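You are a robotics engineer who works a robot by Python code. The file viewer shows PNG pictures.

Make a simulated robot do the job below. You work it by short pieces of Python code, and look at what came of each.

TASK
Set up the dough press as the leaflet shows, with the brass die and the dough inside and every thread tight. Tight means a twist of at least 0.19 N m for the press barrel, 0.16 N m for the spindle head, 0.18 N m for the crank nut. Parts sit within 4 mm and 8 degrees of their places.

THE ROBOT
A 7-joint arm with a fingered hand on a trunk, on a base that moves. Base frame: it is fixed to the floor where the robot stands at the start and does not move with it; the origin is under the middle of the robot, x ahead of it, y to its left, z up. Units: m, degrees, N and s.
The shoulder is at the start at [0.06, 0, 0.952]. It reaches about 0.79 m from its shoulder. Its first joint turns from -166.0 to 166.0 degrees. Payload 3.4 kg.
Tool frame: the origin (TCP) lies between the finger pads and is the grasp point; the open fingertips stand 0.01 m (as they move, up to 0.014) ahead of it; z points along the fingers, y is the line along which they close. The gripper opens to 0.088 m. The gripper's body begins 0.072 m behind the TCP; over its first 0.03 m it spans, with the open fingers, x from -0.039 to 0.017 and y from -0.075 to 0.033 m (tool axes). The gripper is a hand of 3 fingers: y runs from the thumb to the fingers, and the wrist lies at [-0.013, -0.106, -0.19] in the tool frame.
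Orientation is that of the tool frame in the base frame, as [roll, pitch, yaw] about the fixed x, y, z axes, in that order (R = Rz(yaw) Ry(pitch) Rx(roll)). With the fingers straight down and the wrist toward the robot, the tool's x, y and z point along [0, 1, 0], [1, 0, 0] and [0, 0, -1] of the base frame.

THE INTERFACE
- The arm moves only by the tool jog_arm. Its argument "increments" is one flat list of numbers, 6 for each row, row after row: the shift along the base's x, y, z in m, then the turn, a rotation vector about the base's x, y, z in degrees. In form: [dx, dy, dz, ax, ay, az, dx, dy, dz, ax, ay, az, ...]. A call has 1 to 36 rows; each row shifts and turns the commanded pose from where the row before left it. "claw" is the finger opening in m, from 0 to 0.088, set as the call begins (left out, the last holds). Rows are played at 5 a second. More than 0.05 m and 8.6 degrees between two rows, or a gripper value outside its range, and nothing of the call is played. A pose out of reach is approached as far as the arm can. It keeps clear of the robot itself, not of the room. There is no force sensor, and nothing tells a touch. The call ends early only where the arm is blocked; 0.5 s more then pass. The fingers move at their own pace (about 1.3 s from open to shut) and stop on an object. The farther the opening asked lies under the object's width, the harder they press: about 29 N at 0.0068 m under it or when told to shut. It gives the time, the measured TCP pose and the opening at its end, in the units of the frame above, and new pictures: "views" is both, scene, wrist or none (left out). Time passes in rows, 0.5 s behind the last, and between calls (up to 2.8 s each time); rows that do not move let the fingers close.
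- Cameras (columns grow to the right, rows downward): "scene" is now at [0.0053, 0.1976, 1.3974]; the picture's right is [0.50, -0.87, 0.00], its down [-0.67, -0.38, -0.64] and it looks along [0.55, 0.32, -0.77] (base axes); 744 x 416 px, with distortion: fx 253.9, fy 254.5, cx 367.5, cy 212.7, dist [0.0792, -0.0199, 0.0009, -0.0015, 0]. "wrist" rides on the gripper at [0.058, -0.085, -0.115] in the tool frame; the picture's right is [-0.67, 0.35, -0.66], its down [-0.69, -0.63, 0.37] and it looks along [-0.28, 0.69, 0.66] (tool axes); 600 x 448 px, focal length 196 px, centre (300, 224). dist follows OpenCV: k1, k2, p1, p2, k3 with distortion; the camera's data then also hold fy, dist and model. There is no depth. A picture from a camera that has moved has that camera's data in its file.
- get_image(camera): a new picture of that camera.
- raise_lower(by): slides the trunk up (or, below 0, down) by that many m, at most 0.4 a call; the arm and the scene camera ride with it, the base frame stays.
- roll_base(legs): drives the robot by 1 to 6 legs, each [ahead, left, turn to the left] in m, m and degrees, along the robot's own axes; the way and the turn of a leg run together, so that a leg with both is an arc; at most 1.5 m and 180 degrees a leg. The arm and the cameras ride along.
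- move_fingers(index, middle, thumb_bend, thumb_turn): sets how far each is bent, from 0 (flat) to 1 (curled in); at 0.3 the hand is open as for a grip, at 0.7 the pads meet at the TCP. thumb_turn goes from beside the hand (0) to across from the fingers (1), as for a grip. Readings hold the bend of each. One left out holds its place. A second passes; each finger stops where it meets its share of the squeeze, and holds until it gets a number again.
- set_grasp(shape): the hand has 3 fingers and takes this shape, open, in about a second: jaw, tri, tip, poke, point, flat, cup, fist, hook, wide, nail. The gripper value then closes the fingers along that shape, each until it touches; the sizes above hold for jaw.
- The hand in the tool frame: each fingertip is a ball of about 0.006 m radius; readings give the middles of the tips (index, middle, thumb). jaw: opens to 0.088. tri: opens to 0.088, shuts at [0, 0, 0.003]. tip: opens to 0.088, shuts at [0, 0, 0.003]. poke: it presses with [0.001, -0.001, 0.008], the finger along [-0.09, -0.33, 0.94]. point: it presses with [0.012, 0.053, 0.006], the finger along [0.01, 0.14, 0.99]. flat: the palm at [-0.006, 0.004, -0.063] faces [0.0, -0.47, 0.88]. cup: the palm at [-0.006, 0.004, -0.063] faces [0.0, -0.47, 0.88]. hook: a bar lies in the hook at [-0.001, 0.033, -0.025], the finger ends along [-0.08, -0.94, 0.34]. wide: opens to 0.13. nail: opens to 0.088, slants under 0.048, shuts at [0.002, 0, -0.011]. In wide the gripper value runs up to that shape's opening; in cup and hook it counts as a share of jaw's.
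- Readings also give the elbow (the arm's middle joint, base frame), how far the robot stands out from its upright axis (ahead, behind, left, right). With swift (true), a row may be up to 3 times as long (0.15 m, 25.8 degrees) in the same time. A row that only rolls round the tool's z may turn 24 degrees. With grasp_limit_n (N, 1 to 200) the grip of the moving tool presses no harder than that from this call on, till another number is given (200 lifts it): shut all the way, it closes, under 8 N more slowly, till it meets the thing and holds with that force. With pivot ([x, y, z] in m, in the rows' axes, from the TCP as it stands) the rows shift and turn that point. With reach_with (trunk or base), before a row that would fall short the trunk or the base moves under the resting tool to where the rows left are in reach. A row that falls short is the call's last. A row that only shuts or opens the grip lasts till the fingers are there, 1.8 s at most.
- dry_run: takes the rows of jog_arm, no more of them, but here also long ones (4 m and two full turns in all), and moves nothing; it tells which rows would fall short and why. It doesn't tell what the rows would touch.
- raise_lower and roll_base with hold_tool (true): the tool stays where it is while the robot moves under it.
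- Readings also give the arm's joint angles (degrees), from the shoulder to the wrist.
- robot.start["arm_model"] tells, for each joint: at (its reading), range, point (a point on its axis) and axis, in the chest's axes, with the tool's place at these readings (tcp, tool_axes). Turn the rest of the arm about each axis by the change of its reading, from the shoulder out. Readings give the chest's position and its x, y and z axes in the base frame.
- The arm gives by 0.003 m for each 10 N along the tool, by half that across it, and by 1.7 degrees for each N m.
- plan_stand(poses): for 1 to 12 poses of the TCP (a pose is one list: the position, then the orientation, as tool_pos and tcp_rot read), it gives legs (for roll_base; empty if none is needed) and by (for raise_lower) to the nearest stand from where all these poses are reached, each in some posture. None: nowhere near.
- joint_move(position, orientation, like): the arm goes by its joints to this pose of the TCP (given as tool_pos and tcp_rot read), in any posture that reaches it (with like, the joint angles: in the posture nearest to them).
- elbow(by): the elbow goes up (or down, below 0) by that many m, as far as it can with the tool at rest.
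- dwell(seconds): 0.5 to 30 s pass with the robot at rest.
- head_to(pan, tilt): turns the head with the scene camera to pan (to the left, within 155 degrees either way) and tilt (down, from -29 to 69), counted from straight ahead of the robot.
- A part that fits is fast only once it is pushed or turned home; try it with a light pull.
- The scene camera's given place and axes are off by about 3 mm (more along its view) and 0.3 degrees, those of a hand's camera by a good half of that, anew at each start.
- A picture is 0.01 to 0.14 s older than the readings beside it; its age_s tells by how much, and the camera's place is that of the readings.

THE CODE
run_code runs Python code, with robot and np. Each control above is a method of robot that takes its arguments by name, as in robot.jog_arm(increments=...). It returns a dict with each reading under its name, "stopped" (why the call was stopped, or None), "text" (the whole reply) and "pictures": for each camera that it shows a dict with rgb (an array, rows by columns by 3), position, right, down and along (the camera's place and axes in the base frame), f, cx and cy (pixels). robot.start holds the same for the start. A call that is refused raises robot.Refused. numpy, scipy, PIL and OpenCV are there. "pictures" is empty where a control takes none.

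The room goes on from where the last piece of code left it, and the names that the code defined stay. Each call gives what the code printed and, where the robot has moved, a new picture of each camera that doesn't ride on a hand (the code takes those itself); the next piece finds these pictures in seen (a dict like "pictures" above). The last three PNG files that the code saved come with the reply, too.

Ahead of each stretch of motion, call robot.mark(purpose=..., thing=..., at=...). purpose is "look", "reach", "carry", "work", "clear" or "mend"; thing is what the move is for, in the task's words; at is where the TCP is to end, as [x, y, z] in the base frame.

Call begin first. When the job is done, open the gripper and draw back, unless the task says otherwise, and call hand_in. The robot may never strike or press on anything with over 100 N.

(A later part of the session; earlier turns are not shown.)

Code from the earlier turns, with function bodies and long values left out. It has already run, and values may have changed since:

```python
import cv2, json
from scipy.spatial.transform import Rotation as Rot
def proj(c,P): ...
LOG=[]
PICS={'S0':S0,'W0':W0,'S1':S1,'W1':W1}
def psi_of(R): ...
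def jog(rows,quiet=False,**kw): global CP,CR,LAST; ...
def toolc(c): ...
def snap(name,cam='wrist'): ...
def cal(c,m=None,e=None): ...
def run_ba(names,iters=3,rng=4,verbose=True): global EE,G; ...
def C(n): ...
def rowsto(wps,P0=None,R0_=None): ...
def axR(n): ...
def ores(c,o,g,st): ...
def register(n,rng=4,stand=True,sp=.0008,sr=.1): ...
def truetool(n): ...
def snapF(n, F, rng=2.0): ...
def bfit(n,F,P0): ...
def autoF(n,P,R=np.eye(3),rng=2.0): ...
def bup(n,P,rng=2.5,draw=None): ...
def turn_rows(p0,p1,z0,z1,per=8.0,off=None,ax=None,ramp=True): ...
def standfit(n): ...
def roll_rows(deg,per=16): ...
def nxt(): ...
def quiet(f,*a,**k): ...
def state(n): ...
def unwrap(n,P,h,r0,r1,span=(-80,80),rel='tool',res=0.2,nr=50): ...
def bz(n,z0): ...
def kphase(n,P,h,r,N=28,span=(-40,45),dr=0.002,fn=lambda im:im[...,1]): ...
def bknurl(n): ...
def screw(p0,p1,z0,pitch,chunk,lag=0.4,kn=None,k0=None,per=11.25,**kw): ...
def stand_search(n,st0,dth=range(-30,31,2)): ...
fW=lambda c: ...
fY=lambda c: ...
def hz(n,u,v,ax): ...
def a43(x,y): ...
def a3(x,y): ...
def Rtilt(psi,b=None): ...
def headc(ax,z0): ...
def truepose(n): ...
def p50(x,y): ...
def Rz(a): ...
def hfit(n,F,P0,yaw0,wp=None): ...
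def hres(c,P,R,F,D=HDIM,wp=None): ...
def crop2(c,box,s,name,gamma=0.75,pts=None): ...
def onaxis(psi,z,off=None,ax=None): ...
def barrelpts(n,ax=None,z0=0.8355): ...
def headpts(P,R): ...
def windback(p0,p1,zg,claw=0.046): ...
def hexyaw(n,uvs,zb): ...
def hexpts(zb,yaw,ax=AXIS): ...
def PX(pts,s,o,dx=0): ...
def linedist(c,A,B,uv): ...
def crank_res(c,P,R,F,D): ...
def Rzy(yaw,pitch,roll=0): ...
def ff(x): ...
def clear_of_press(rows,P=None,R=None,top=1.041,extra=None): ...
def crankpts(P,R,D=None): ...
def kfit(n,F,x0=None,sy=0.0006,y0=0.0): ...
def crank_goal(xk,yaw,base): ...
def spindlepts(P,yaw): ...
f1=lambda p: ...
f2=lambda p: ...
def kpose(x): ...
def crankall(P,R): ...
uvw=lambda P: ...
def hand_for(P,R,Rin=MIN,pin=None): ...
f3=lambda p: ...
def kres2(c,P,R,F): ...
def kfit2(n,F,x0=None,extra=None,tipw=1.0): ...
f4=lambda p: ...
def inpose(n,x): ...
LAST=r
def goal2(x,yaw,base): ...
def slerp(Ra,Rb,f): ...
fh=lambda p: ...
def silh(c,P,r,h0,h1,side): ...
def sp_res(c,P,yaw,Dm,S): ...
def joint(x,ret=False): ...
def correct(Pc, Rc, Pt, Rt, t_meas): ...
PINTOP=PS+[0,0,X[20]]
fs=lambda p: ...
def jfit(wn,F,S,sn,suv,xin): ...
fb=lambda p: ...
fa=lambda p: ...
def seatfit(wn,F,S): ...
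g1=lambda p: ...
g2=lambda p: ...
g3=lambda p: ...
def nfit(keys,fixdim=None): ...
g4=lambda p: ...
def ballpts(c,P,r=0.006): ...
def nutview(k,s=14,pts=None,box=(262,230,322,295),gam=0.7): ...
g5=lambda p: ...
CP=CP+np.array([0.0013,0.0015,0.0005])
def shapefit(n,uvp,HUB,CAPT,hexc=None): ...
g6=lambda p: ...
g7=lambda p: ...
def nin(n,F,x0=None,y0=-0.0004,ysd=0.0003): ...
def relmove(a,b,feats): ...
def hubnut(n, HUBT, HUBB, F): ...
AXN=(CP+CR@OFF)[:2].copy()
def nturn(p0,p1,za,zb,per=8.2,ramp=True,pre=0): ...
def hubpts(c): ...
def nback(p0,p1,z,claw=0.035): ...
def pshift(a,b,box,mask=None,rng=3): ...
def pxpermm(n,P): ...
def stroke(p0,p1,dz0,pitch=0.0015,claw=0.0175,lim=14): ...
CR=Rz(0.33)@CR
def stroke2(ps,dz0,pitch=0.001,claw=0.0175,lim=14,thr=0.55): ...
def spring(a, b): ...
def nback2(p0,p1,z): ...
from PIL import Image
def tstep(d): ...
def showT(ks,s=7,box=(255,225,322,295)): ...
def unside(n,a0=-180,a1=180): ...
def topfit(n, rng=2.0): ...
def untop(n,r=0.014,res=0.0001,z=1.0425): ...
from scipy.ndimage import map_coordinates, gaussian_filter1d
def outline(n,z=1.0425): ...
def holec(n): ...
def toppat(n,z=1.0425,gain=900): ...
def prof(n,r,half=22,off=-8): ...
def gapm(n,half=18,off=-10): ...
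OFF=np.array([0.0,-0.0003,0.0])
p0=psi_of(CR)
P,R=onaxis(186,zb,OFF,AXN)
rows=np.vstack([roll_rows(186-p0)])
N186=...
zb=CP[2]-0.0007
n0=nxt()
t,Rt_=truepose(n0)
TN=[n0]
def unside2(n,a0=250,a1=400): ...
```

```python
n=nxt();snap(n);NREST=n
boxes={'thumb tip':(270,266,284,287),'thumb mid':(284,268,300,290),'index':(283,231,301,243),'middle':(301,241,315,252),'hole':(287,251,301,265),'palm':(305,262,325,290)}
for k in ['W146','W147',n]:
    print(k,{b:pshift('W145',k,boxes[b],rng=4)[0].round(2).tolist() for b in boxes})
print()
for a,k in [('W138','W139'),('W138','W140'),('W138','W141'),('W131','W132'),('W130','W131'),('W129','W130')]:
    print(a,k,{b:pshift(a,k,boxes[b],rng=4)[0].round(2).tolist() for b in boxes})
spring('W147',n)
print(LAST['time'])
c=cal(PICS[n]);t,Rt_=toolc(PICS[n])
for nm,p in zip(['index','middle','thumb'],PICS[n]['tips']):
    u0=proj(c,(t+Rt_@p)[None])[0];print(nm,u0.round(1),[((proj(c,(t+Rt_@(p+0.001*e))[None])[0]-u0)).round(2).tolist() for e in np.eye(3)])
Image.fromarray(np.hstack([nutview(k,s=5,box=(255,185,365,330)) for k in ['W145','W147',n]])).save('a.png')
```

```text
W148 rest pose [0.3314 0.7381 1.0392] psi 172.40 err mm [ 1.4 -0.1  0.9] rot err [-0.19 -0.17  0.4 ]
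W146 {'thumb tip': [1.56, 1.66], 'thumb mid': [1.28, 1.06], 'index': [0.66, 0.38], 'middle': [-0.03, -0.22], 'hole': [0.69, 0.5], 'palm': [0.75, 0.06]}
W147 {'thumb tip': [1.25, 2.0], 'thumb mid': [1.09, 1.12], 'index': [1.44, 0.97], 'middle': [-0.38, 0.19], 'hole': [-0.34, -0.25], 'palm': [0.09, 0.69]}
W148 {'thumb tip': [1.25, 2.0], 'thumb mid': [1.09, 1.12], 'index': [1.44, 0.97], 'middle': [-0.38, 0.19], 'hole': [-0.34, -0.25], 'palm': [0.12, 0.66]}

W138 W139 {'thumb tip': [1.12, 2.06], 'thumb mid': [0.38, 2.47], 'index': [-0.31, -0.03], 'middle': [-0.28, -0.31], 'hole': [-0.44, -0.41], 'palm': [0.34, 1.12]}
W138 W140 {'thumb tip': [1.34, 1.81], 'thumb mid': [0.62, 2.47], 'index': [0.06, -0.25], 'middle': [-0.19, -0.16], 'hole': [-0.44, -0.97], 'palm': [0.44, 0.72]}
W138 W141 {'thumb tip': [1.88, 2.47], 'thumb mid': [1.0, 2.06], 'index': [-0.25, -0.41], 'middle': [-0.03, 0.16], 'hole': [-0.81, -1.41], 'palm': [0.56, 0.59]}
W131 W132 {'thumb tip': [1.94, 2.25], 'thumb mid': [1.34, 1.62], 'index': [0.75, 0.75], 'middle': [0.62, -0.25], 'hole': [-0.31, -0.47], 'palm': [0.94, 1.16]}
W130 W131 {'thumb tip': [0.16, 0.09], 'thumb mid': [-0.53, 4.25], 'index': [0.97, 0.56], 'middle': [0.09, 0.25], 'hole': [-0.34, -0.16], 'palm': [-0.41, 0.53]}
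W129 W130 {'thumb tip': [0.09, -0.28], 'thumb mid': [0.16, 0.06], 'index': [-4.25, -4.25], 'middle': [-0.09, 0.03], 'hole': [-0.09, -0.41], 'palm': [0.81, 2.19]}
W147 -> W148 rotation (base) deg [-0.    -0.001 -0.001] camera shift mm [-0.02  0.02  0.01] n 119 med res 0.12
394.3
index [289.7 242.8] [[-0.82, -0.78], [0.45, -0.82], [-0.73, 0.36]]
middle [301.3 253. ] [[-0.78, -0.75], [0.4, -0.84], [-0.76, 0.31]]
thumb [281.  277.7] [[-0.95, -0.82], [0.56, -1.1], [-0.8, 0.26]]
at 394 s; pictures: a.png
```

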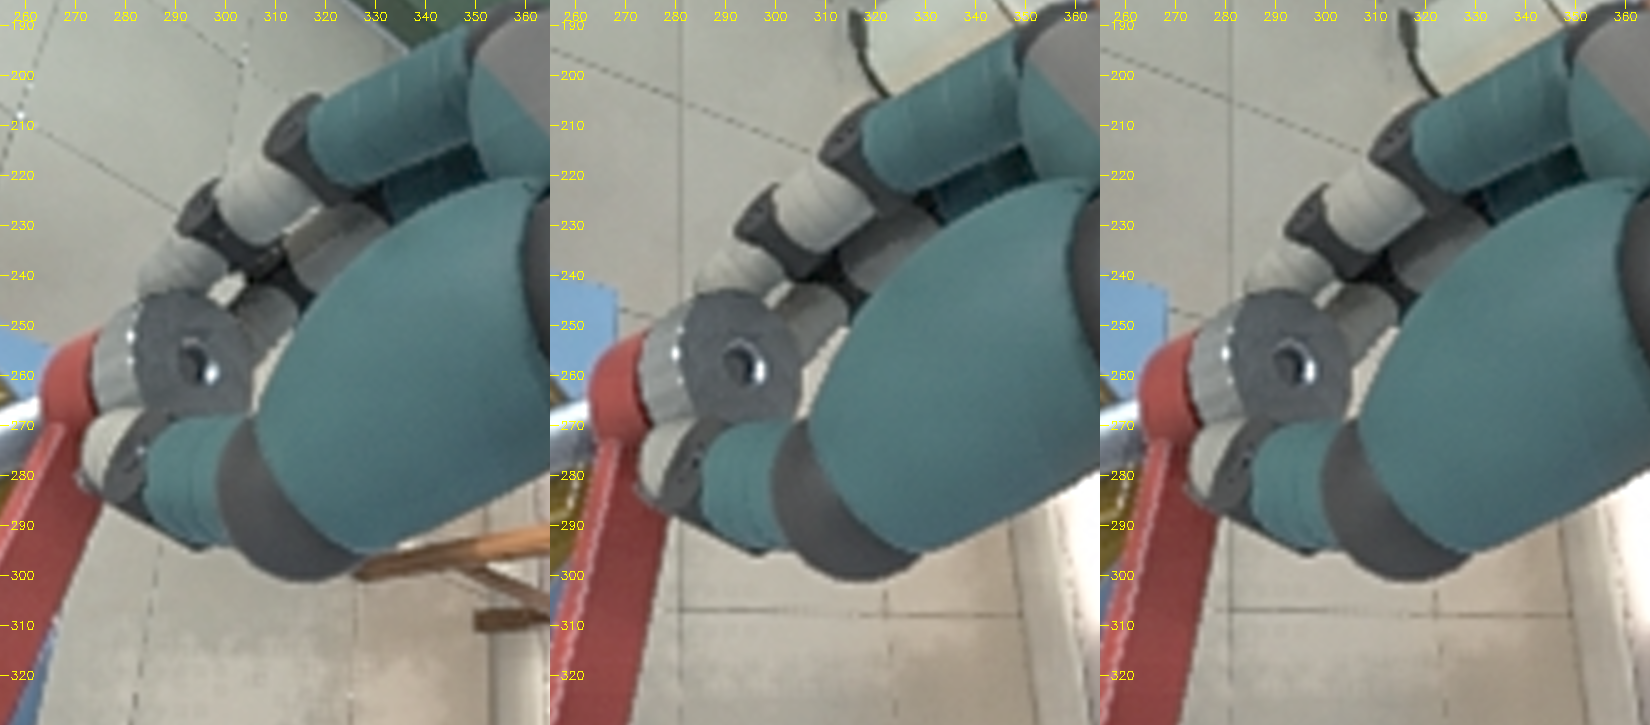

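```python
LAST=robot.dwell(seconds=2);LOG.append(LAST)
n=nxt();snap(n);state(n);print(LAST['fingertips'],LAST['bend'],LAST['time'])
print({b:pshift(NREST,n,boxes[b],rng=4)[0].round(2).tolist() for b in boxes})
spring(NREST,n)
Image.fromarray(np.hstack([nutview(k,s=8,box=(258,205,345,300)) for k in [NREST,n]])).save('a.png')
```

```text
W149 rest pose [0.3308 0.7365 1.0392] psi 172.16 err mm [ 0.8 -1.7  0.9] rot err [-0.17 -0.15  0.16]
W149 psi 172 yaw lag [ 0.2   0.16 -0.07] dz mm 2.1 0.9 stand turn 0.11 shift [-1.7 -0.3] w 0.0201 tips x [0.0053, -0.0092, 0.0031] None
[[0.0053, 0.0148, 0.0033], [-0.0092, 0.0159, 0.0031], [0.0031, -0.0149, 0.0021]] [0.62, 0.62, 0.6, 1.0] 396.3
{'thumb tip': [-3.91, -4.25], 'thumb mid': [-3.25, -3.62], 'index': [-0.06, 0.09], 'middle': [-0.53, -0.25], 'hole': [1.09, 1.03], 'palm': [0.5, -4.25]}
W148 -> W149 rotation (base) deg [-0.154  0.047 -0.269] camera shift mm [-0.45 -1.19 -1.59] n 116 med res 1.2
at 396 s; pictures: scene, a.png
```

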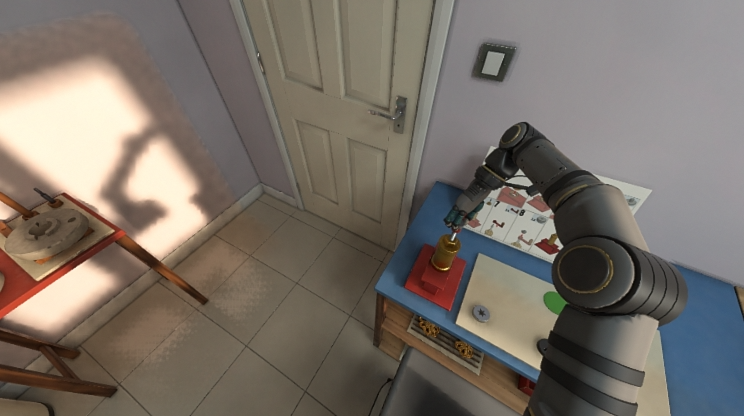

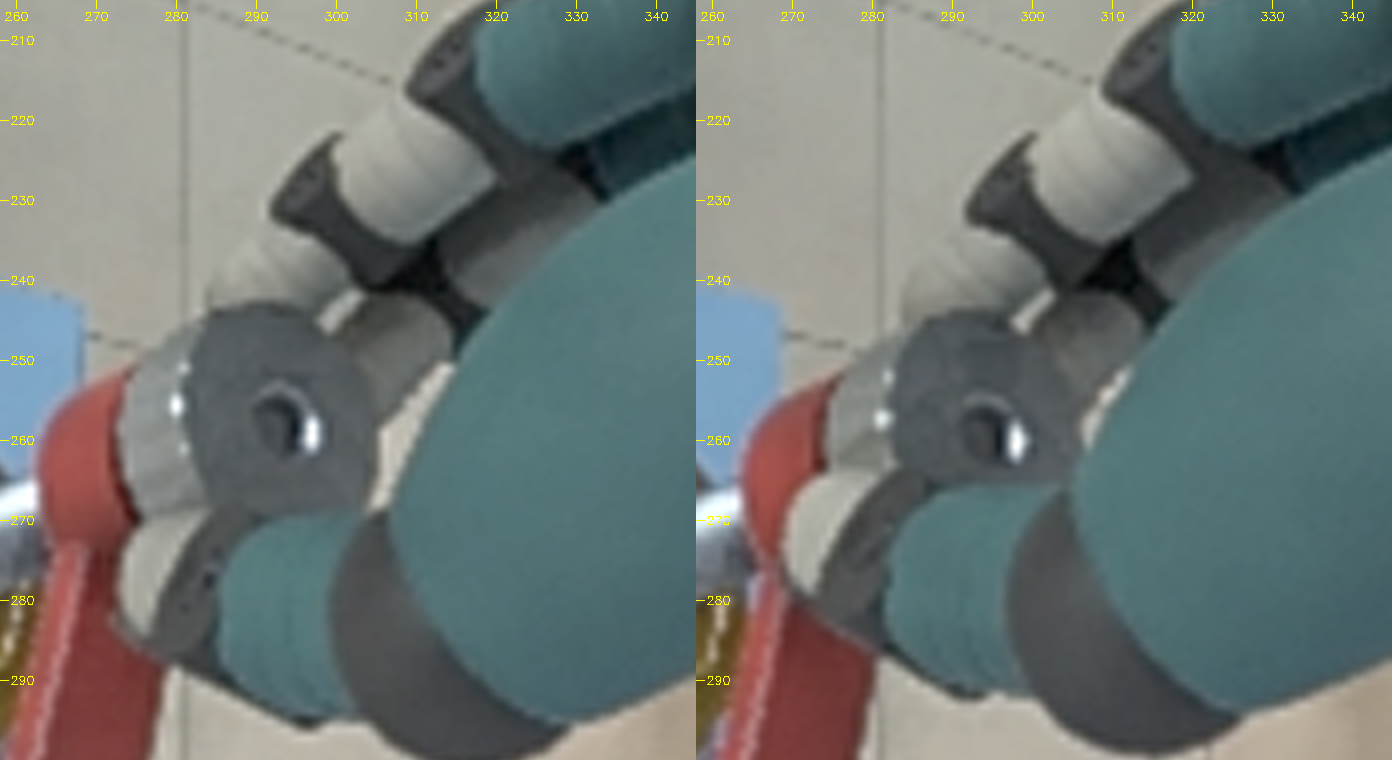

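```python
OFF=np.array([0.0008,-0.0002,0.0])
p0=psi_of(CR)
robot.mark(purpose="work",thing="crank nut",at=[float(x) for x in onaxis(p0-20,zb,OFF,AXN)[0]])
jog(np.vstack([np.zeros((1,6)),rowsto([onaxis(p0,zb,OFF,AXN)])]),claw=0.031,quiet=True)
n=nxt();snap(n);state(n);NO=n
t,Rt_=truepose(n);print('pin in tool',(Rt_.T@(PINTOP-t)*1e3).round(2))
print('hole shift vs W144',pshift('W144',n,(286,251,300,265),rng=4), 'W137',pshift('W144','W137',(260,250,276,276),rng=4),pshift('W144',n,(260,250,276,270),rng=4))
spring('W149',n)
Image.fromarray(np.hstack([nutview(k,s=10,box=(255,228,318,292)) for k in ['W137',n]])).save('a.png')
```

```text
W150 rest pose [0.3315 0.7387 1.0405] psi 172.14 err mm [ 1.2 -0.3  2.2] rot err [-0.08 -0.24  0.14]
W150 psi 172 yaw lag [ 0.2   0.14 -0.08] dz mm 1.0 2.2 stand turn 0.07 shift [-1.9 -0. ] w 0.0311 tips x [0.0045, -0.0092, 0.0011] None
pin in tool [ 0.92  1.2  -1.54]
hole shift vs W144 (array([-0.1875, -1.875 ]), 0.077) W137 (array([-3.0312, -4.25  ]), 0.689) (array([-0.1562, -0.8438]), 0.129)
W149 -> W150 rotation (base) deg [ 0.249 -0.177 -0.013] camera shift mm [-0.1   1.6   3.29] n 101 med res 1.61
at 398 s; pictures: scene, a.png
```

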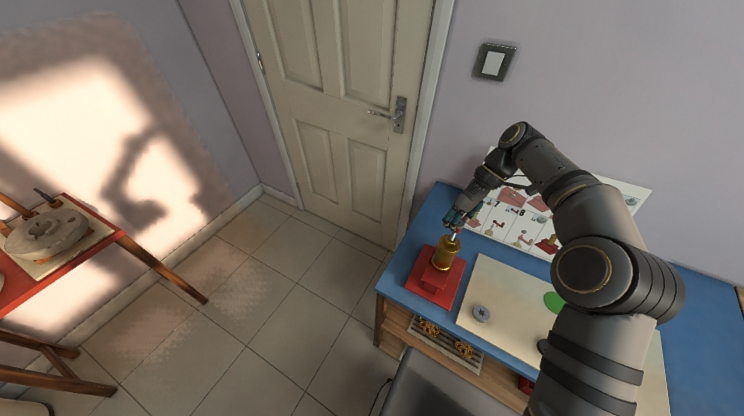

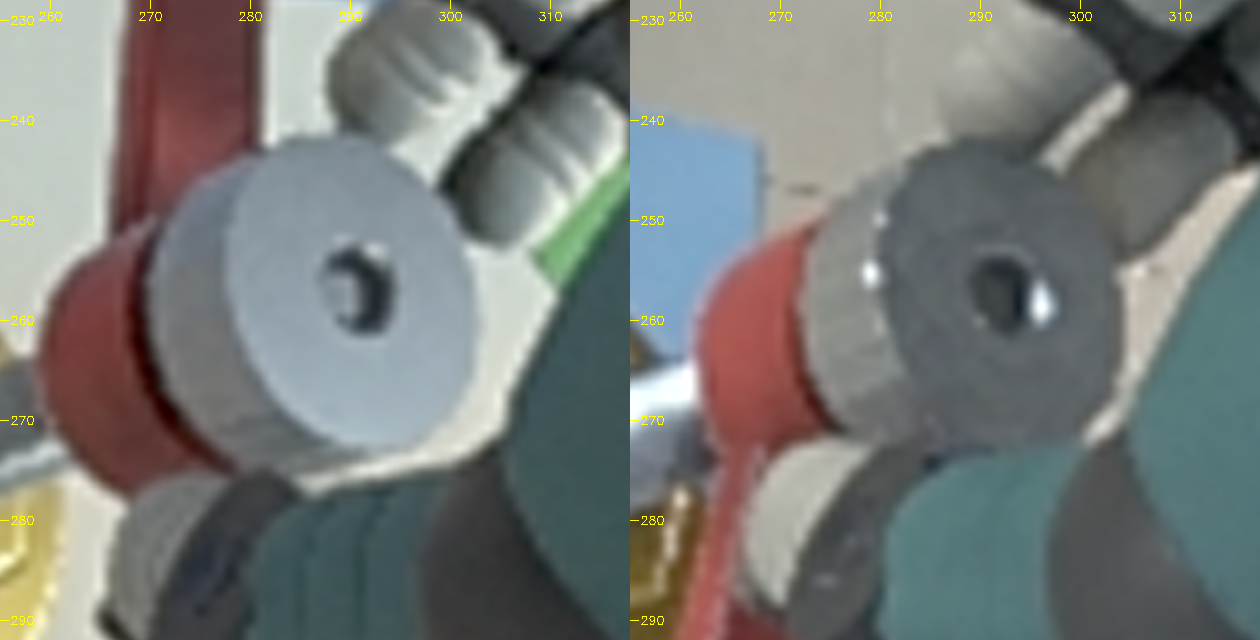

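```python
p0=psi_of(CR)
robot.mark(purpose="work",thing="crank nut",at=[float(x) for x in onaxis(p0-22,zb,OFF,AXN)[0]])
rows=np.vstack([np.zeros((2,6)),nturn(p0,p0-22,zb,zb,per=8.3,ramp=False)])
r=jog(rows,claw=0.016,grasp_limit_n=26,quiet=True)
n=nxt();snap(n);state(n);NL=n;print(LAST['fingertips'],LAST['bend'],LAST['tcp_rot'],LAST['time'])
t,Rt_=truepose(n);print('pin in tool',(Rt_.T@(PINTOP-t)*1e3).round(2))
Image.fromarray(np.hstack([nutview(k,s=8,box=(258,205,345,300)) for k in ['W145',n]])).save('a.png')
Image.fromarray(np.vstack([unside2(k) for k in ['W144','W147',NO,n]])).save('b.png')
```

```text
W151 rest pose [0.3317 0.7361 1.0408] psi 150.22 err mm [ 1.2 -2.8  2.5] rot err [-0.24 -0.35  0.22]
W151 psi 150 yaw lag [0.3  0.22 0.3 ] dz mm 1.9 2.5 stand turn -0.15 shift [ 0.5 -0.7] w 0.0189 tips x [0.0055, -0.0089, -0.0023] None
[[0.0055, 0.0152, 0.0029], [-0.0089, 0.016, 0.0033], [-0.0023, -0.0158, 0.0014]] [0.62, 0.61, 0.61, 1.0] [-179.7, -0.2, -119.7] 400.2
pin in tool [-0.68  2.11  0.48]
at 400 s; pictures: scene, a.png, b.png
```

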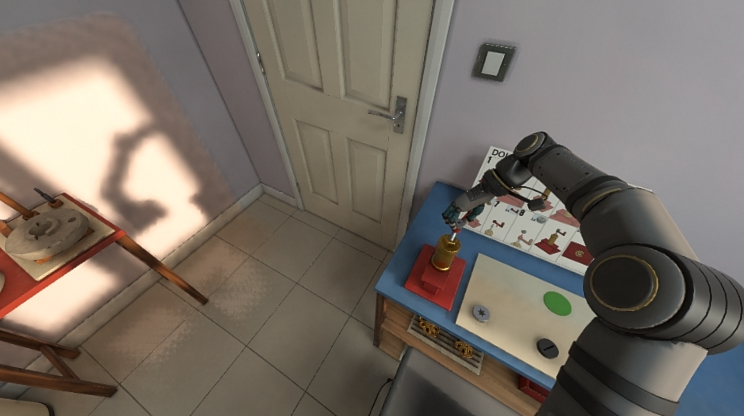

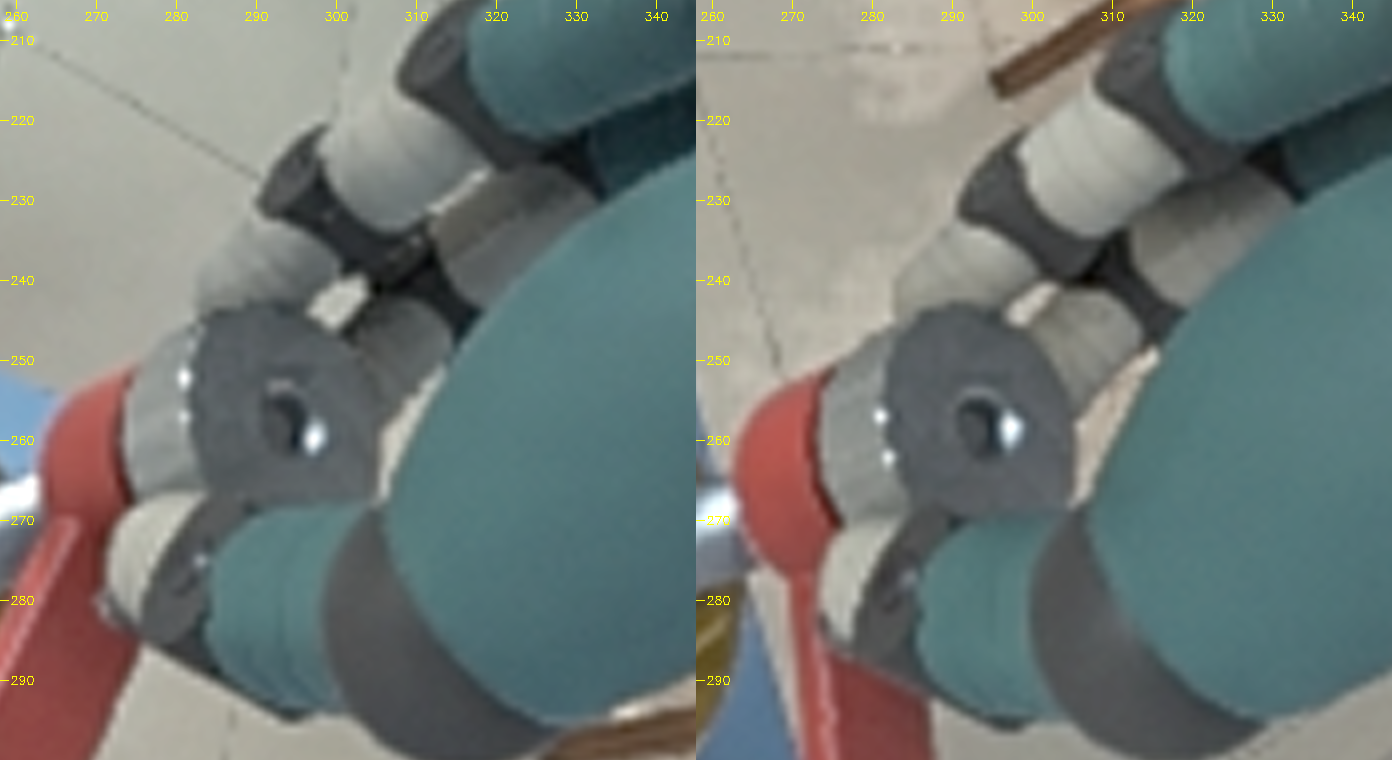

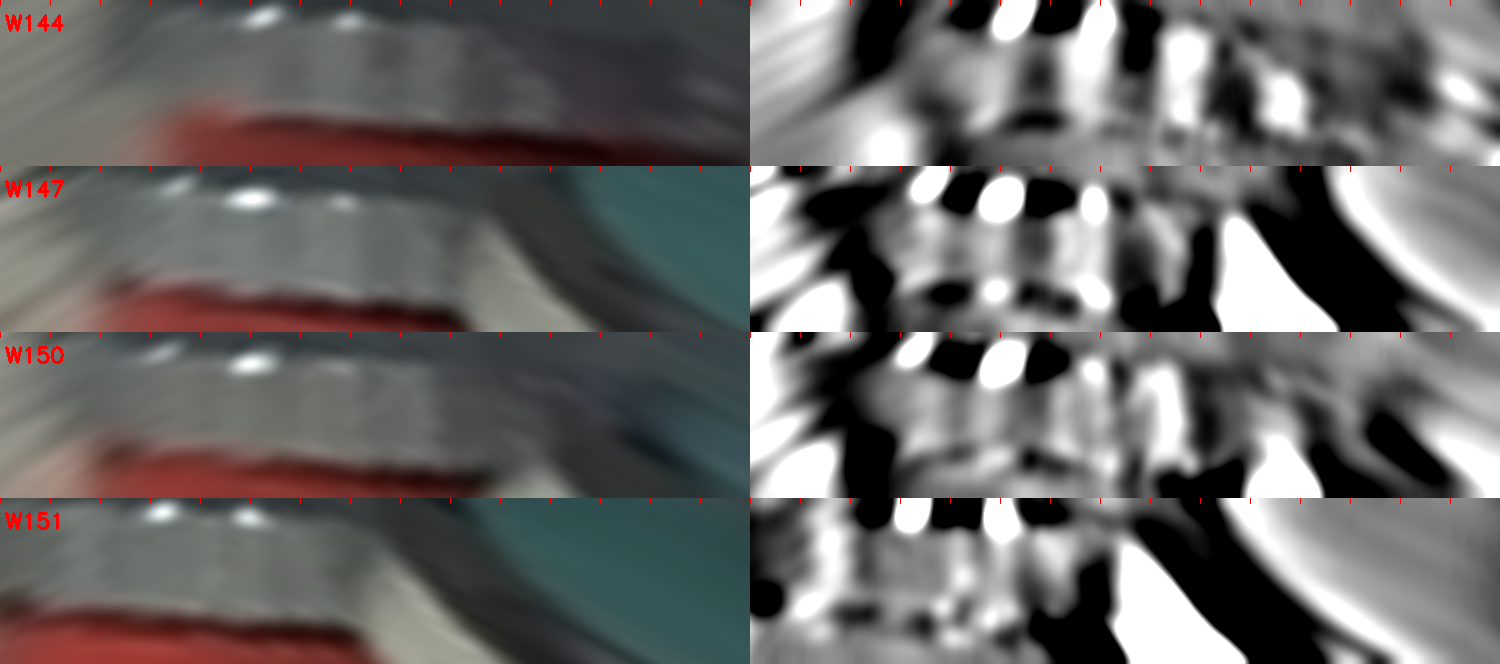

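```python
def tof(k):
    tp=PICS[k]['tips'];return [r['time'] for r in LOG if 'fingertips' in r and np.allclose(r['fingertips'],tp) and np.linalg.norm(np.array(r['tool_pos'])-PICS[k]['cmd'][0])<0.006]
ks=['W%d'%i for i in range(102,113)]
for k in ks: print(k,tof(k),PICS[k]['cmd'][0],'psi %.0f'%psi_of(PICS[k]['cmd'][1]),(PICS[k]['tips']*1e3).round(1).tolist())
ims=[]
for k in ks[1:]:
    im=nutview(k,s=5,box=(258,225,322,295));cv2.putText(im,k,(10,40),0,0.8,(255,0,0),2);ims.append(im)
Image.fromarray(np.vstack([np.hstack(ims[:5]),np.hstack(ims[5:])])).save('a.png')
print(robot.start['text'][:3000])
```

```text
W102 [269.6] [0.413  0.5835 0.8064] psi 125 [[5.5, 14.5, 2.5], [-8.4, 15.1, 2.9], [0.4, -15.0, 2.0]]
W103 [271.5] [0.4491 0.5978 0.7822] psi 125 [[4.9, 24.8, 3.0], [-9.1, 24.8, 3.1], [0.4, -24.8, 2.2]]
W104 [273.0] [0.4481 0.5966 0.7799] psi 125 [[4.2, 16.8, 2.9], [-8.5, 17.0, 3.3], [0.4, -16.2, 2.3]]
W105 [274.4] [0.4481 0.5966 0.8099] psi 125 [[4.2, 16.8, 2.9], [-8.7, 15.7, 2.8], [0.4, -16.2, 2.3]]
W106 [276.4] [0.432 0.618 0.9  ] psi 143 [[4.7, 16.2, 3.0], [-8.7, 15.7, 2.8], [0.2, -17.8, 1.9]]
W107 [280.0] [0.3298 0.7376 1.0709] psi -172 [[4.6, 15.8, 4.0], [-9.3, 15.9, 3.8], [0.2, -18.5, 2.1]]
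W108 [280.0] [0.3298 0.7376 1.0709] psi -172 [[4.6, 15.8, 4.0], [-9.3, 15.9, 3.8], [0.2, -18.5, 2.1]]
W109 [282.0] [0.3299 0.739  1.0488] psi -172 [[4.6, 15.8, 4.0], [-9.3, 15.9, 3.8], [0.2, -18.5, 2.1]]
W110 [282.0] [0.3299 0.739  1.0488] psi -172 [[4.6, 15.8, 4.0], [-9.3, 15.9, 3.8], [0.2, -18.5, 2.1]]
W111 [283.2] [0.3299 0.7375 1.0473] psi -172 [[4.5, 16.3, 3.4], [-9.3, 15.9, 3.8], [0.2, -18.5, 2.1]]
W112 [286.6] [0.3297 0.7387 1.0456] psi 88 [[6.0, 17.4, 3.3], [-9.3, 15.9, 3.8], [-0.9, -18.4, 3.1]]
time: 0.0
tool_pos: [0.1272, 0.3441, 1.092]
tcp_rot: [180.0, 0.1, 89.9]
width: 0.0874
shape: jaw
bend: [0.3, 0.3, 0.3, 0.97]
fingertips: [[0.0045, 0.0491, 0.0017], [-0.0093, 0.05, 0.0027], [0.0005, -0.0498, 0.0014]]
joint angles: [-92.6, -1.4, 3.9, 84.7, -37.2, 99.2, 91.2]
elbow: [0.0583, 0.0305, 1.2152]
trunk travel left (down, up): [-0.425, 0.165]
robot x, y, heading: [-0.0012, 0.0039, -0.1]
stands out: [0.245, 0.245, 0.421, 0.236]
chest position: [-0.0017, 0.0009, 0.9514]
chest axes: [[1.0, 0.0, 0.0009], [0.0, 1.0, -0.001], [-0.0009, 0.001, 1.0]]
head pan, tilt: [29.8, 50.3]
at 400 s; pictures: a.png
```

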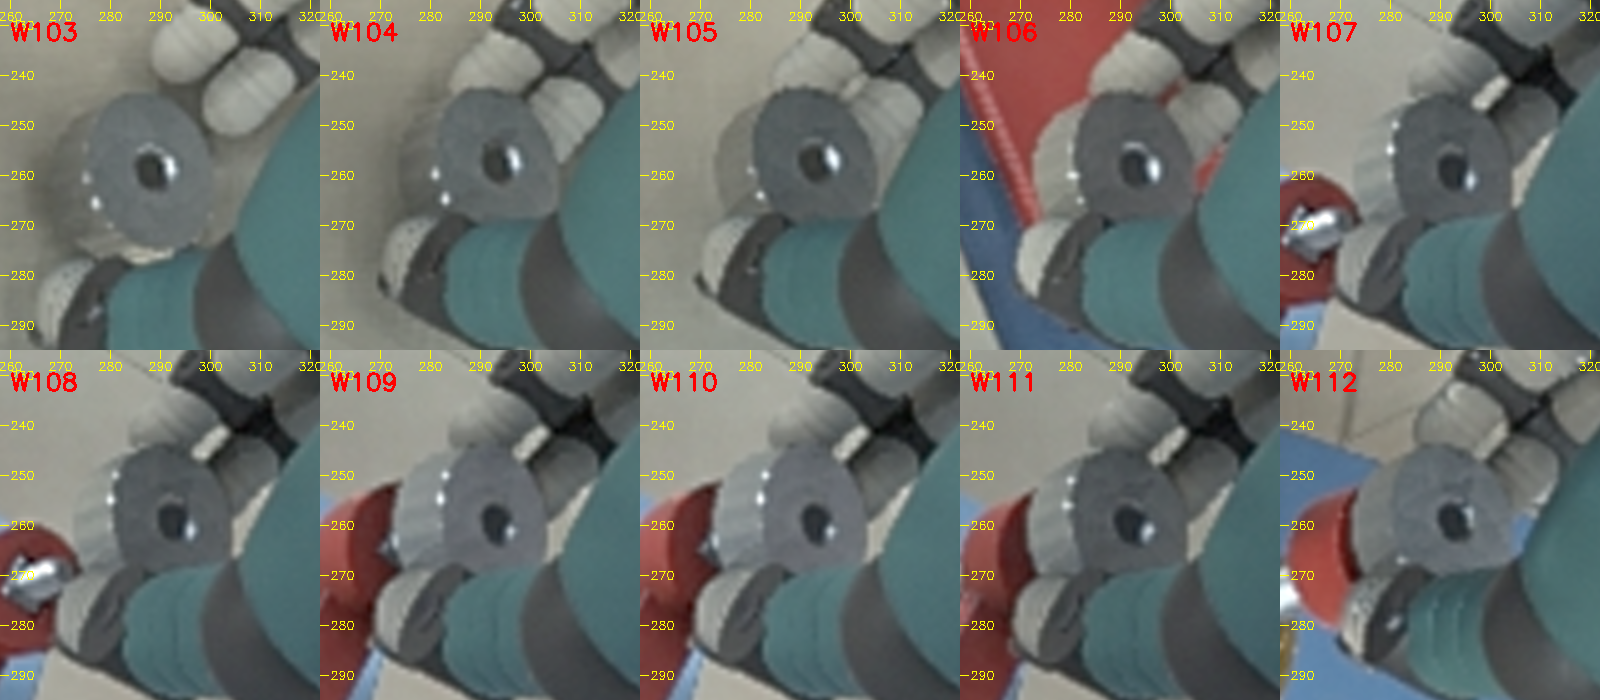

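```python
robot.mark(purpose="work",thing="crank nut",at=[float(x) for x in CP])
rows=np.array([[0,0,0,0,0,-14],[0,0,0,0,0,-18],[0,0,0,0,0,-16]],float)
t=robot.dry_run(increments=[float(x) for x in rows.ravel()])['text'];print(t[:60])
r=jog(rows,quiet=True,views='wrist')
ne=nxt();c=r['pictures']['wrist'];c['tips']=np.array(LAST['fingertips']);c['cmd']=(CP.copy(),CR.copy());c['cam']='wrist';PICS[ne]=c;print(c.get('age_s'));state(ne)
n=nxt();snap(n);state(n);NL=n;print(LAST['fingertips'],LAST['bend'],LAST['tcp_rot'],LAST['time'])
for k in (ne,n):
    t,Rt_=truepose(k);print('pin in tool',(Rt_.T@(PINTOP-t)*1e3).round(2))
spring(ne,n)
Image.fromarray(np.hstack([nutview(k,s=6,box=(258,205,345,300)) for k in ['W151',ne,n]])).save('a.png')
```

```text
every row is in reach
fingertips at the last pose, as now be
0.1
W152 psi 102 yaw lag [-0.    0.1   0.27] dz mm 2.9 2.6 stand turn -0.31 shift [-0.   0.8] w 0.0165 tips x [0.0049, -0.0093, -0.0018] None
W153 rest pose [0.3346 0.7381 1.0409] psi 102.10 err mm [ 4.1 -0.9  2.6] rot err [ 0.03 -0.13  0.1 ]
W153 psi 102 yaw lag [-0.    0.1   0.23] dz mm 2.9 2.6 stand turn -0.31 shift [-0.   0.8] w 0.0165 tips x [0.0049, -0.0093, -0.0018] None
[[0.0049, 0.0168, 0.0033], [-0.0093, 0.0133, 0.002], [-0.0018, -0.0135, 0.0017]] [0.59, 0.64, 0.62, 1.0] [179.8, 0.0, -168.0] 401.5
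pin in tool [5.02 1.56 1.07]
pin in tool [5.07 1.62 1.14]
W152 -> W153 rotation (base) deg [ 0.004 -0.005  0.004] camera shift mm [-0.05 -0.04 -0.01] n 119 med res 0.35
at 402 s; pictures: scene, a.png
```

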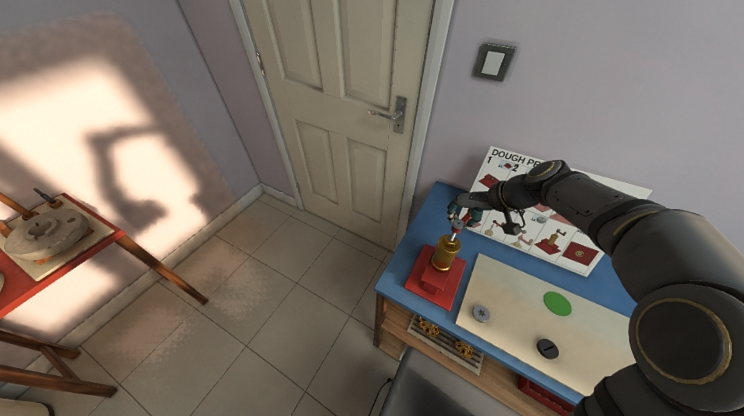

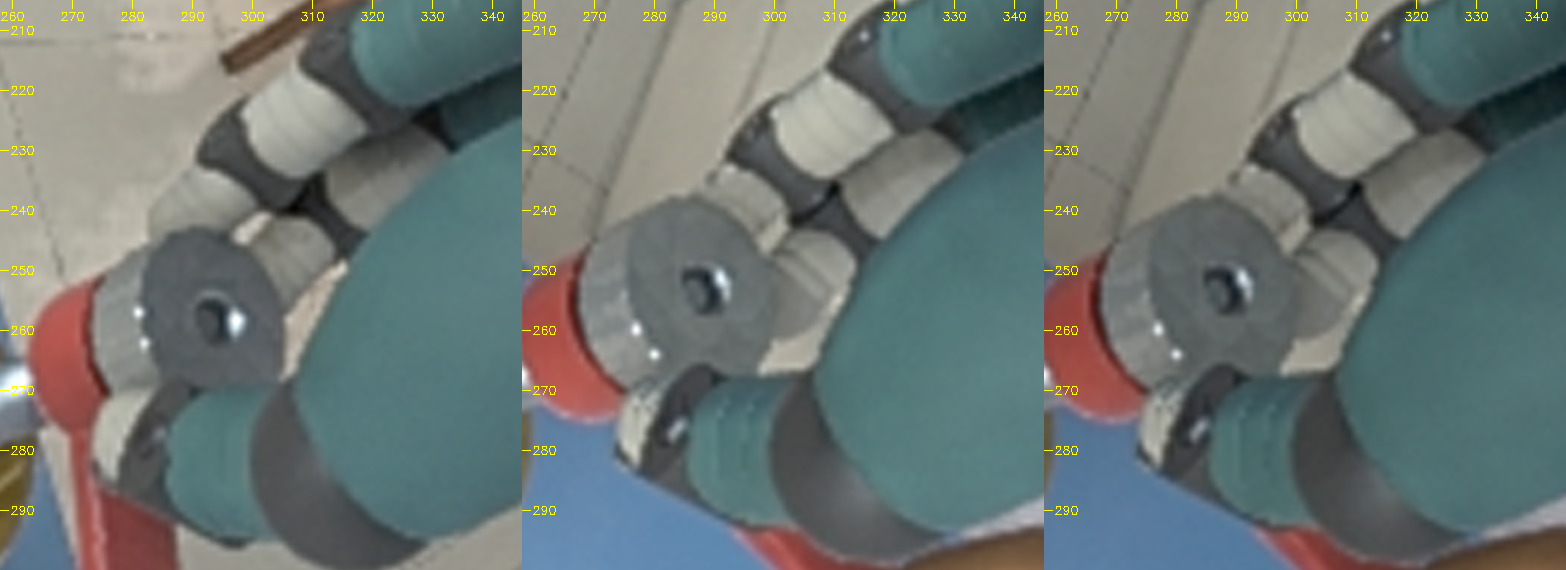

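```python
robot.mark(purpose="clear",thing="crank nut",at=[float(x) for x in CP])
jog(np.zeros((1,6)),claw=0.04,quiet=True)
n=nxt();snap(n);state(n);NO2=n;spring(NL,n)
t,Rt_=truepose(n);print('pin in tool',(Rt_.T@(PINTOP-t)*1e3).round(2))
def nutfit(n,show=False):
    c=C(n);img=PICS[n]['rgb'].astype(float);cam=c['position'];ac=np.arctan2(cam[1]-PINTOP[1],cam[0]-PINTOP[0])
    def pts(x):
        o=[]
        for z,r,A in ((1.0425,0.0125,np.arange(0,360,4)),(1.0325,0.0126,np.arange(-75,76,4)),(1.0161,0.0118,np.arange(-75,76,4))):
            a=ac+np.radians(A);ce=np.array([PINTOP[0]+x[0],PINTOP[1]+x[1],z+x[2]]);e=np.stack([np.cos(a),np.sin(a),0*a],1)
            u=proj(c,ce+r*e);tn=proj(c,ce+r*np.stack([np.cos(a+.01),np.sin(a+.01),0*a],1))-u;nn=np.stack([tn[:,1],-tn[:,0]],1);nn/=np.linalg.norm(nn,axis=1)[:,None];o.append(np.hstack([u,nn]))
        return np.vstack(o)
    def score(x):
        p=pts(x);S=lambda s:np.stack([map_coordinates(img[...,k],[p[:,1]+s*p[:,3],p[:,0]+s*p[:,2]],order=1) for k in range(3)],1)
        d=np.linalg.norm(S(.7)-S(-.7),axis=1);return -np.sqrt(d+1).mean()+((x/0.003)**2).sum()*0.05
    from scipy.optimize import minimize
    g=np.arange(-2,2.1,1.0)*1e-3;x0=min([np.array([a,b,cc]) for a in g for b in g for cc in (-.001,0,.001)],key=score)
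    s=minimize(lambda y:score(y*1e-3),x0*1e3,method='Nelder-Mead',options=dict(initial_simplex=x0*1e3+np.vstack([np.zeros(3),np.eye(3)*.4]),xatol=.01,fatol=1e-4));x=s.x*1e-3
    A=np.arange(-100,100,0.25)+np.degrees(ac);a=np.radians(A);best=np.zeros(len(A))
    for dz in (-.0006,-.0003,0,.0003):
        u=proj(c,np.stack([PINTOP[0]+x[0]+0.0125*np.cos(a),PINTOP[1]+x[1]+0.0125*np.sin(a),0*a+1.0425+x[2]+dz],1));best+=map_coordinates(img.min(2),[u[:,1],u[:,0]],order=3)/4
    from scipy.signal import find_peaks
    pk,pr=find_peaks(best,prominence=12);print(n,'psi %.0f'%psi_of(PICS[n]['cmd'][1]),'fit',(x*1e3).round(2),'glints',[(round(A[i]%360,1),int(p)) for i,p in zip(pk,pr['prominences'])])
    return x,pts(x)[:,:2]
ims=[]
for k in ['W126','W127','W128','W144','W145','W146','W147','W149','W150','W151','W153',n]:
    x,p=nutfit(k);im=nutview(k,s=6,box=(252,230,312,285),pts=p);cv2.putText(im,k,(10,40),0,0.8,(255,0,0),2);ims.append(im)
Image.fromarray(np.vstack([np.hstack(ims[i:i+4]) for i in (0,4,8)])).save('a.png')
```

```text
W154 rest pose [0.3304 0.7383 1.0415] psi 102.17 err mm [-0.1 -0.7  3.2] rot err [0.02 0.12 0.17]
W154 psi 102 yaw lag [0.2  0.17 0.16] dz mm 2.7 3.2 stand turn -0.09 shift [-0.4  0.6] w 0.04 tips x [0.0056, -0.0091, 0.0] None
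W153 -> W154 rotation (base) deg [-0.094  0.183 -0.176] camera shift mm [-3.29 -0.63 -0.13] n 99 med res 0.99
pin in tool [1.85 1.85 1.14]
W126 psi -174 fit [0.28 0.9  0.76] glints [(np.float64(238.0), 16), (np.float64(290.5), 61), (np.float64(305.5), 160), (np.float64(319.0), 18), (np.float64(340.0), 13)]
W127 psi 151 fit [ 0.52 -0.34  2.25] glints [(np.float64(205.6), 14), (np.float64(279.3), 148), (np.float64(297.1), 117), (np.float64(16.3), 12)]
W128 psi 116 fit [-0.06  0.09  1.56] glints [(np.float64(246.5), 26), (np.float64(266.5), 100), (np.float64(345.3), 12)]
W144 psi -174 fit [0.77 0.86 0.85] glints [(np.float64(249.0), 14), (np.float64(296.0), 131), (np.float64(314.0), 85)]
W145 psi -174 fit [-0.47  0.81 -0.37] glints [(np.float64(245.8), 18), (np.float64(282.3), 21), (np.float64(297.8), 182), (np.float64(315.3), 72)]
W146 psi 179 fit [-0.56 -0.16  0.67] glints [(np.float64(280.6), 46), (np.float64(298.8), 138), (np.float64(316.6), 33)]
W147 psi 172 fit [1.05 0.7  0.17] glints [(np.float64(278.0), 66), (np.float64(295.0), 162), (np.float64(313.0), 51)]
W149 psi 172 fit [ 0.48  0.9  -0.53] glints [(np.float64(229.2), 15), (np.float64(277.4), 67), (np.float64(295.9), 126), (np.float64(315.4), 23), (np.float64(340.2), 15)]
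W150 psi 172 fit [ 0.56  0.7  -0.03] glints [(np.float64(231.5), 35), (np.float64(256.3), 18), (np.float64(276.5), 62), (np.float64(296.0), 139), (np.float64(313.8), 29)]
W151 psi 150 fit [ 1.24 -0.15  2.01] glints [(np.float64(206.0), 14), (np.float64(225.8), 17), (np.float64(260.5), 22), (np.float64(277.3), 162), (np.float64(294.8), 114)]
W153 psi 102 fit [ 0.22 -0.52  2.37] glints [(np.float64(165.5), 12), (np.float64(237.5), 13), (np.float64(257.5), 110), (np.float64(274.8), 121)]
W154 psi 102 fit [ 0.38 -1.09  2.71] glints [(np.float64(171.2), 15), (np.float64(258.0), 142), (np.float64(274.0), 73)]
at 403 s; pictures: scene, a.png
```

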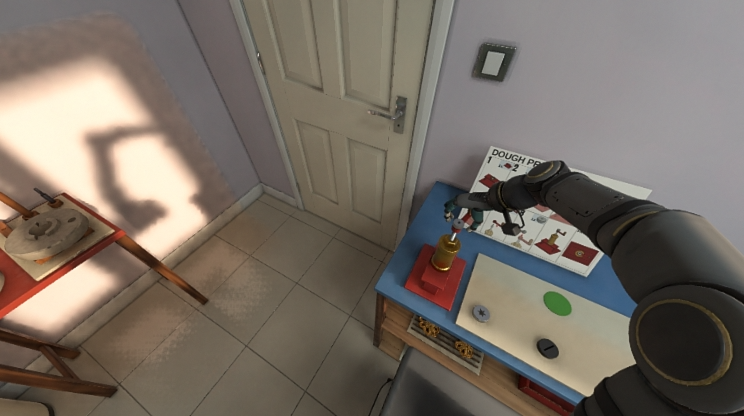

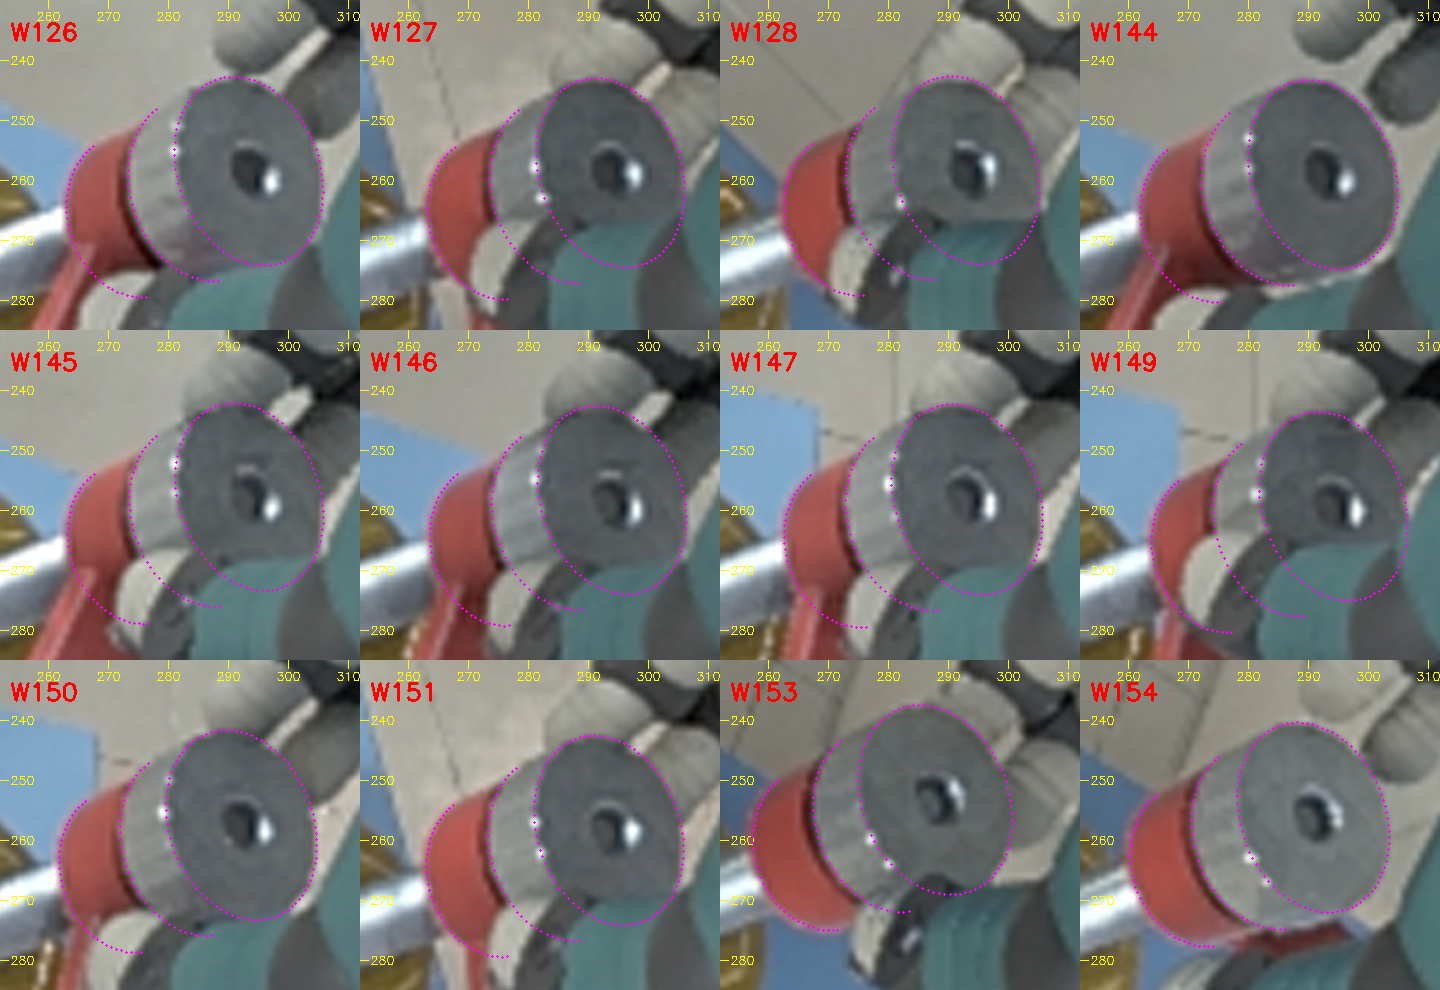

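```python
def nutintool(k):
    x,p=nutfit(k);t,Rt_=truepose(k);q=Rt_.T@(np.array([PINTOP[0]+x[0],PINTOP[1]+x[1],1.0425+x[2]])-t)
    c=C(k);uv=proj(c,np.array([[PINTOP[0]+x[0],PINTOP[1]+x[1],1.0425+x[2]]]))[0];print('   top centre in tool',(q*1e3).round(2),'px',uv.round(2));return q
for k in ['W131','W132','W137','W138','W140','W141','W144','W145','W147','W150','W151','W154']: q=nutintool(k)
print(CP,psi_of(CR))
```

```text
W131 psi 11 fit [-2.02  1.02  3.92] glints [(np.float64(93.5), 31), (np.float64(135.8), 17), (np.float64(188.0), 12)]
   top centre in tool [-0.31 -0.9  -5.01] px [293.54 258.54]
W132 psi -24 fit [-1.53  2.14  3.9 ] glints [(np.float64(39.1), 17), (np.float64(77.9), 13), (np.float64(116.1), 17), (np.float64(131.9), 13), (np.float64(160.6), 12)]
   top centre in tool [-0.41 -0.98 -4.53] px [293.19 258.84]
W137 psi -18 fit [-1.3   2.03  2.89] glints [(np.float64(49.9), 19), (np.float64(62.6), 12), (np.float64(136.9), 13)]
   top centre in tool [ 2.31 -1.39 -4.9 ] px [290.85 256.85]
W138 psi -18 fit [-1.83  2.19  3.77] glints [(np.float64(56.5), 54), (np.float64(129.0), 21), (np.float64(168.0), 18)]
   top centre in tool [ 1.78 -1.31 -6.47] px [292.66 256.69]
W140 psi -33 fit [-0.99  1.93  3.14] glints [(np.float64(40.0), 34), (np.float64(64.2), 12), (np.float64(87.5), 20), (np.float64(110.0), 18), (np.float64(138.2), 44), (np.float64(165.7), 12)]
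   top centre in tool [ 2.11 -0.8  -5.73] px [292.01 256.16]
W141 psi -39 fit [0.02 1.87 2.94] glints [(np.float64(36.7), 49), (np.float64(56.4), 14), (np.float64(68.9), 29), (np.float64(98.9), 25), (np.float64(109.2), 24), (np.float64(116.9), 15), (np.float64(129.7), 90), (np.float64(162.7), 19)]
   top centre in tool [ 2.5  -0.6  -5.62] px [291.67 255.69]
W144 psi -174 fit [0.77 0.86 0.85] glints [(np.float64(249.0), 14), (np.float64(296.0), 131), (np.float64(314.0), 85)]
   top centre in tool [-1.03  0.36 -2.88] px [293.02 258.59]
W145 psi -174 fit [-0.47  0.81 -0.37] glints [(np.float64(245.8), 18), (np.float64(282.3), 21), (np.float64(297.8), 182), (np.float64(315.3), 72)]
   top centre in tool [-1.37  2.01 -2.82] px [294.06 257.32]
W147 psi 172 fit [1.05 0.7  0.17] glints [(np.float64(278.0), 66), (np.float64(295.0), 162), (np.float64(313.0), 51)]
   top centre in tool [-0.6   0.39 -4.2 ] px [293.74 257.77]
W150 psi 172 fit [ 0.56  0.7  -0.03] glints [(np.float64(231.5), 35), (np.float64(256.3), 18), (np.float64(276.5), 62), (np.float64(296.0), 139), (np.float64(313.8), 29)]
   top centre in tool [ 0.15  0.74 -3.6 ] px [292.75 257.02]
W151 psi 150 fit [ 1.24 -0.15  2.01] glints [(np.float64(206.0), 14), (np.float64(225.8), 17), (np.float64(260.5), 22), (np.float64(277.3), 162), (np.float64(294.8), 114)]
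   top centre in tool [-1.17  0.93 -3.6 ] px [294.01 257.92]
W154 psi 102 fit [ 0.38 -1.09  2.71] glints [(np.float64(171.2), 15), (np.float64(258.0), 142), (np.float64(274.0), 73)]
   top centre in tool [ 1.71  0.7  -3.65] px [291.41 255.76]
[0.3305 0.739  1.0383] 102.00000000000027
at 403 s; pictures: none, as the robot has not moved
```

```python
d=CR@np.array([0.0021,0,0.0002])
robot.mark(purpose="work",thing="crank nut",at=[float(x) for x in CP+d])
rows=np.array([[*d,0,0,0],[0]*6,[0]*6,[0]*6,[0,0,0,0,0,-23]],float)
r=jog(rows,claw=0.016,grasp_limit_n=24,quiet=True,views='wrist')
ne=nxt();c=r['pictures']['wrist'];c['tips']=np.array(LAST['fingertips']);c['cmd']=(CP.copy(),CR.copy());c['cam']='wrist';PICS[ne]=c;print(c.get('age_s'));state(ne)
NL=ne;print(LAST['fingertips'],LAST['bend'],LAST['tcp_rot'],LAST['tool_pos'],LAST['time'])
nutintool(ne)
Image.fromarray(np.hstack([nutview(k,s=8,box=(258,205,345,300)) for k in ['W151',ne]])).save('a.png')
```

```text
0.124
W155 psi 79 yaw lag [0.3  0.23 0.3 ] dz mm 1.8 1.7 stand turn -0.10 shift [0.  0.3] w 0.0176 tips x [0.0061, -0.0094, -0.0042] None
[[0.0061, 0.0147, 0.0032], [-0.0094, 0.014, 0.0029], [-0.0042, -0.015, 0.0018]] [0.63, 0.63, 0.61, 1.0] [179.9, 0.0, 169.3] [0.329, 0.738, 1.0399] 404.8
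W155 psi 79 fit [-0.27 -0.37  2.27] glints [(np.float64(159.0), 91), (np.float64(235.8), 16)]
   top centre in tool [-0.01  0.44 -3.72] px [292.86 257.41]
at 405 s; pictures: scene, a.png
```

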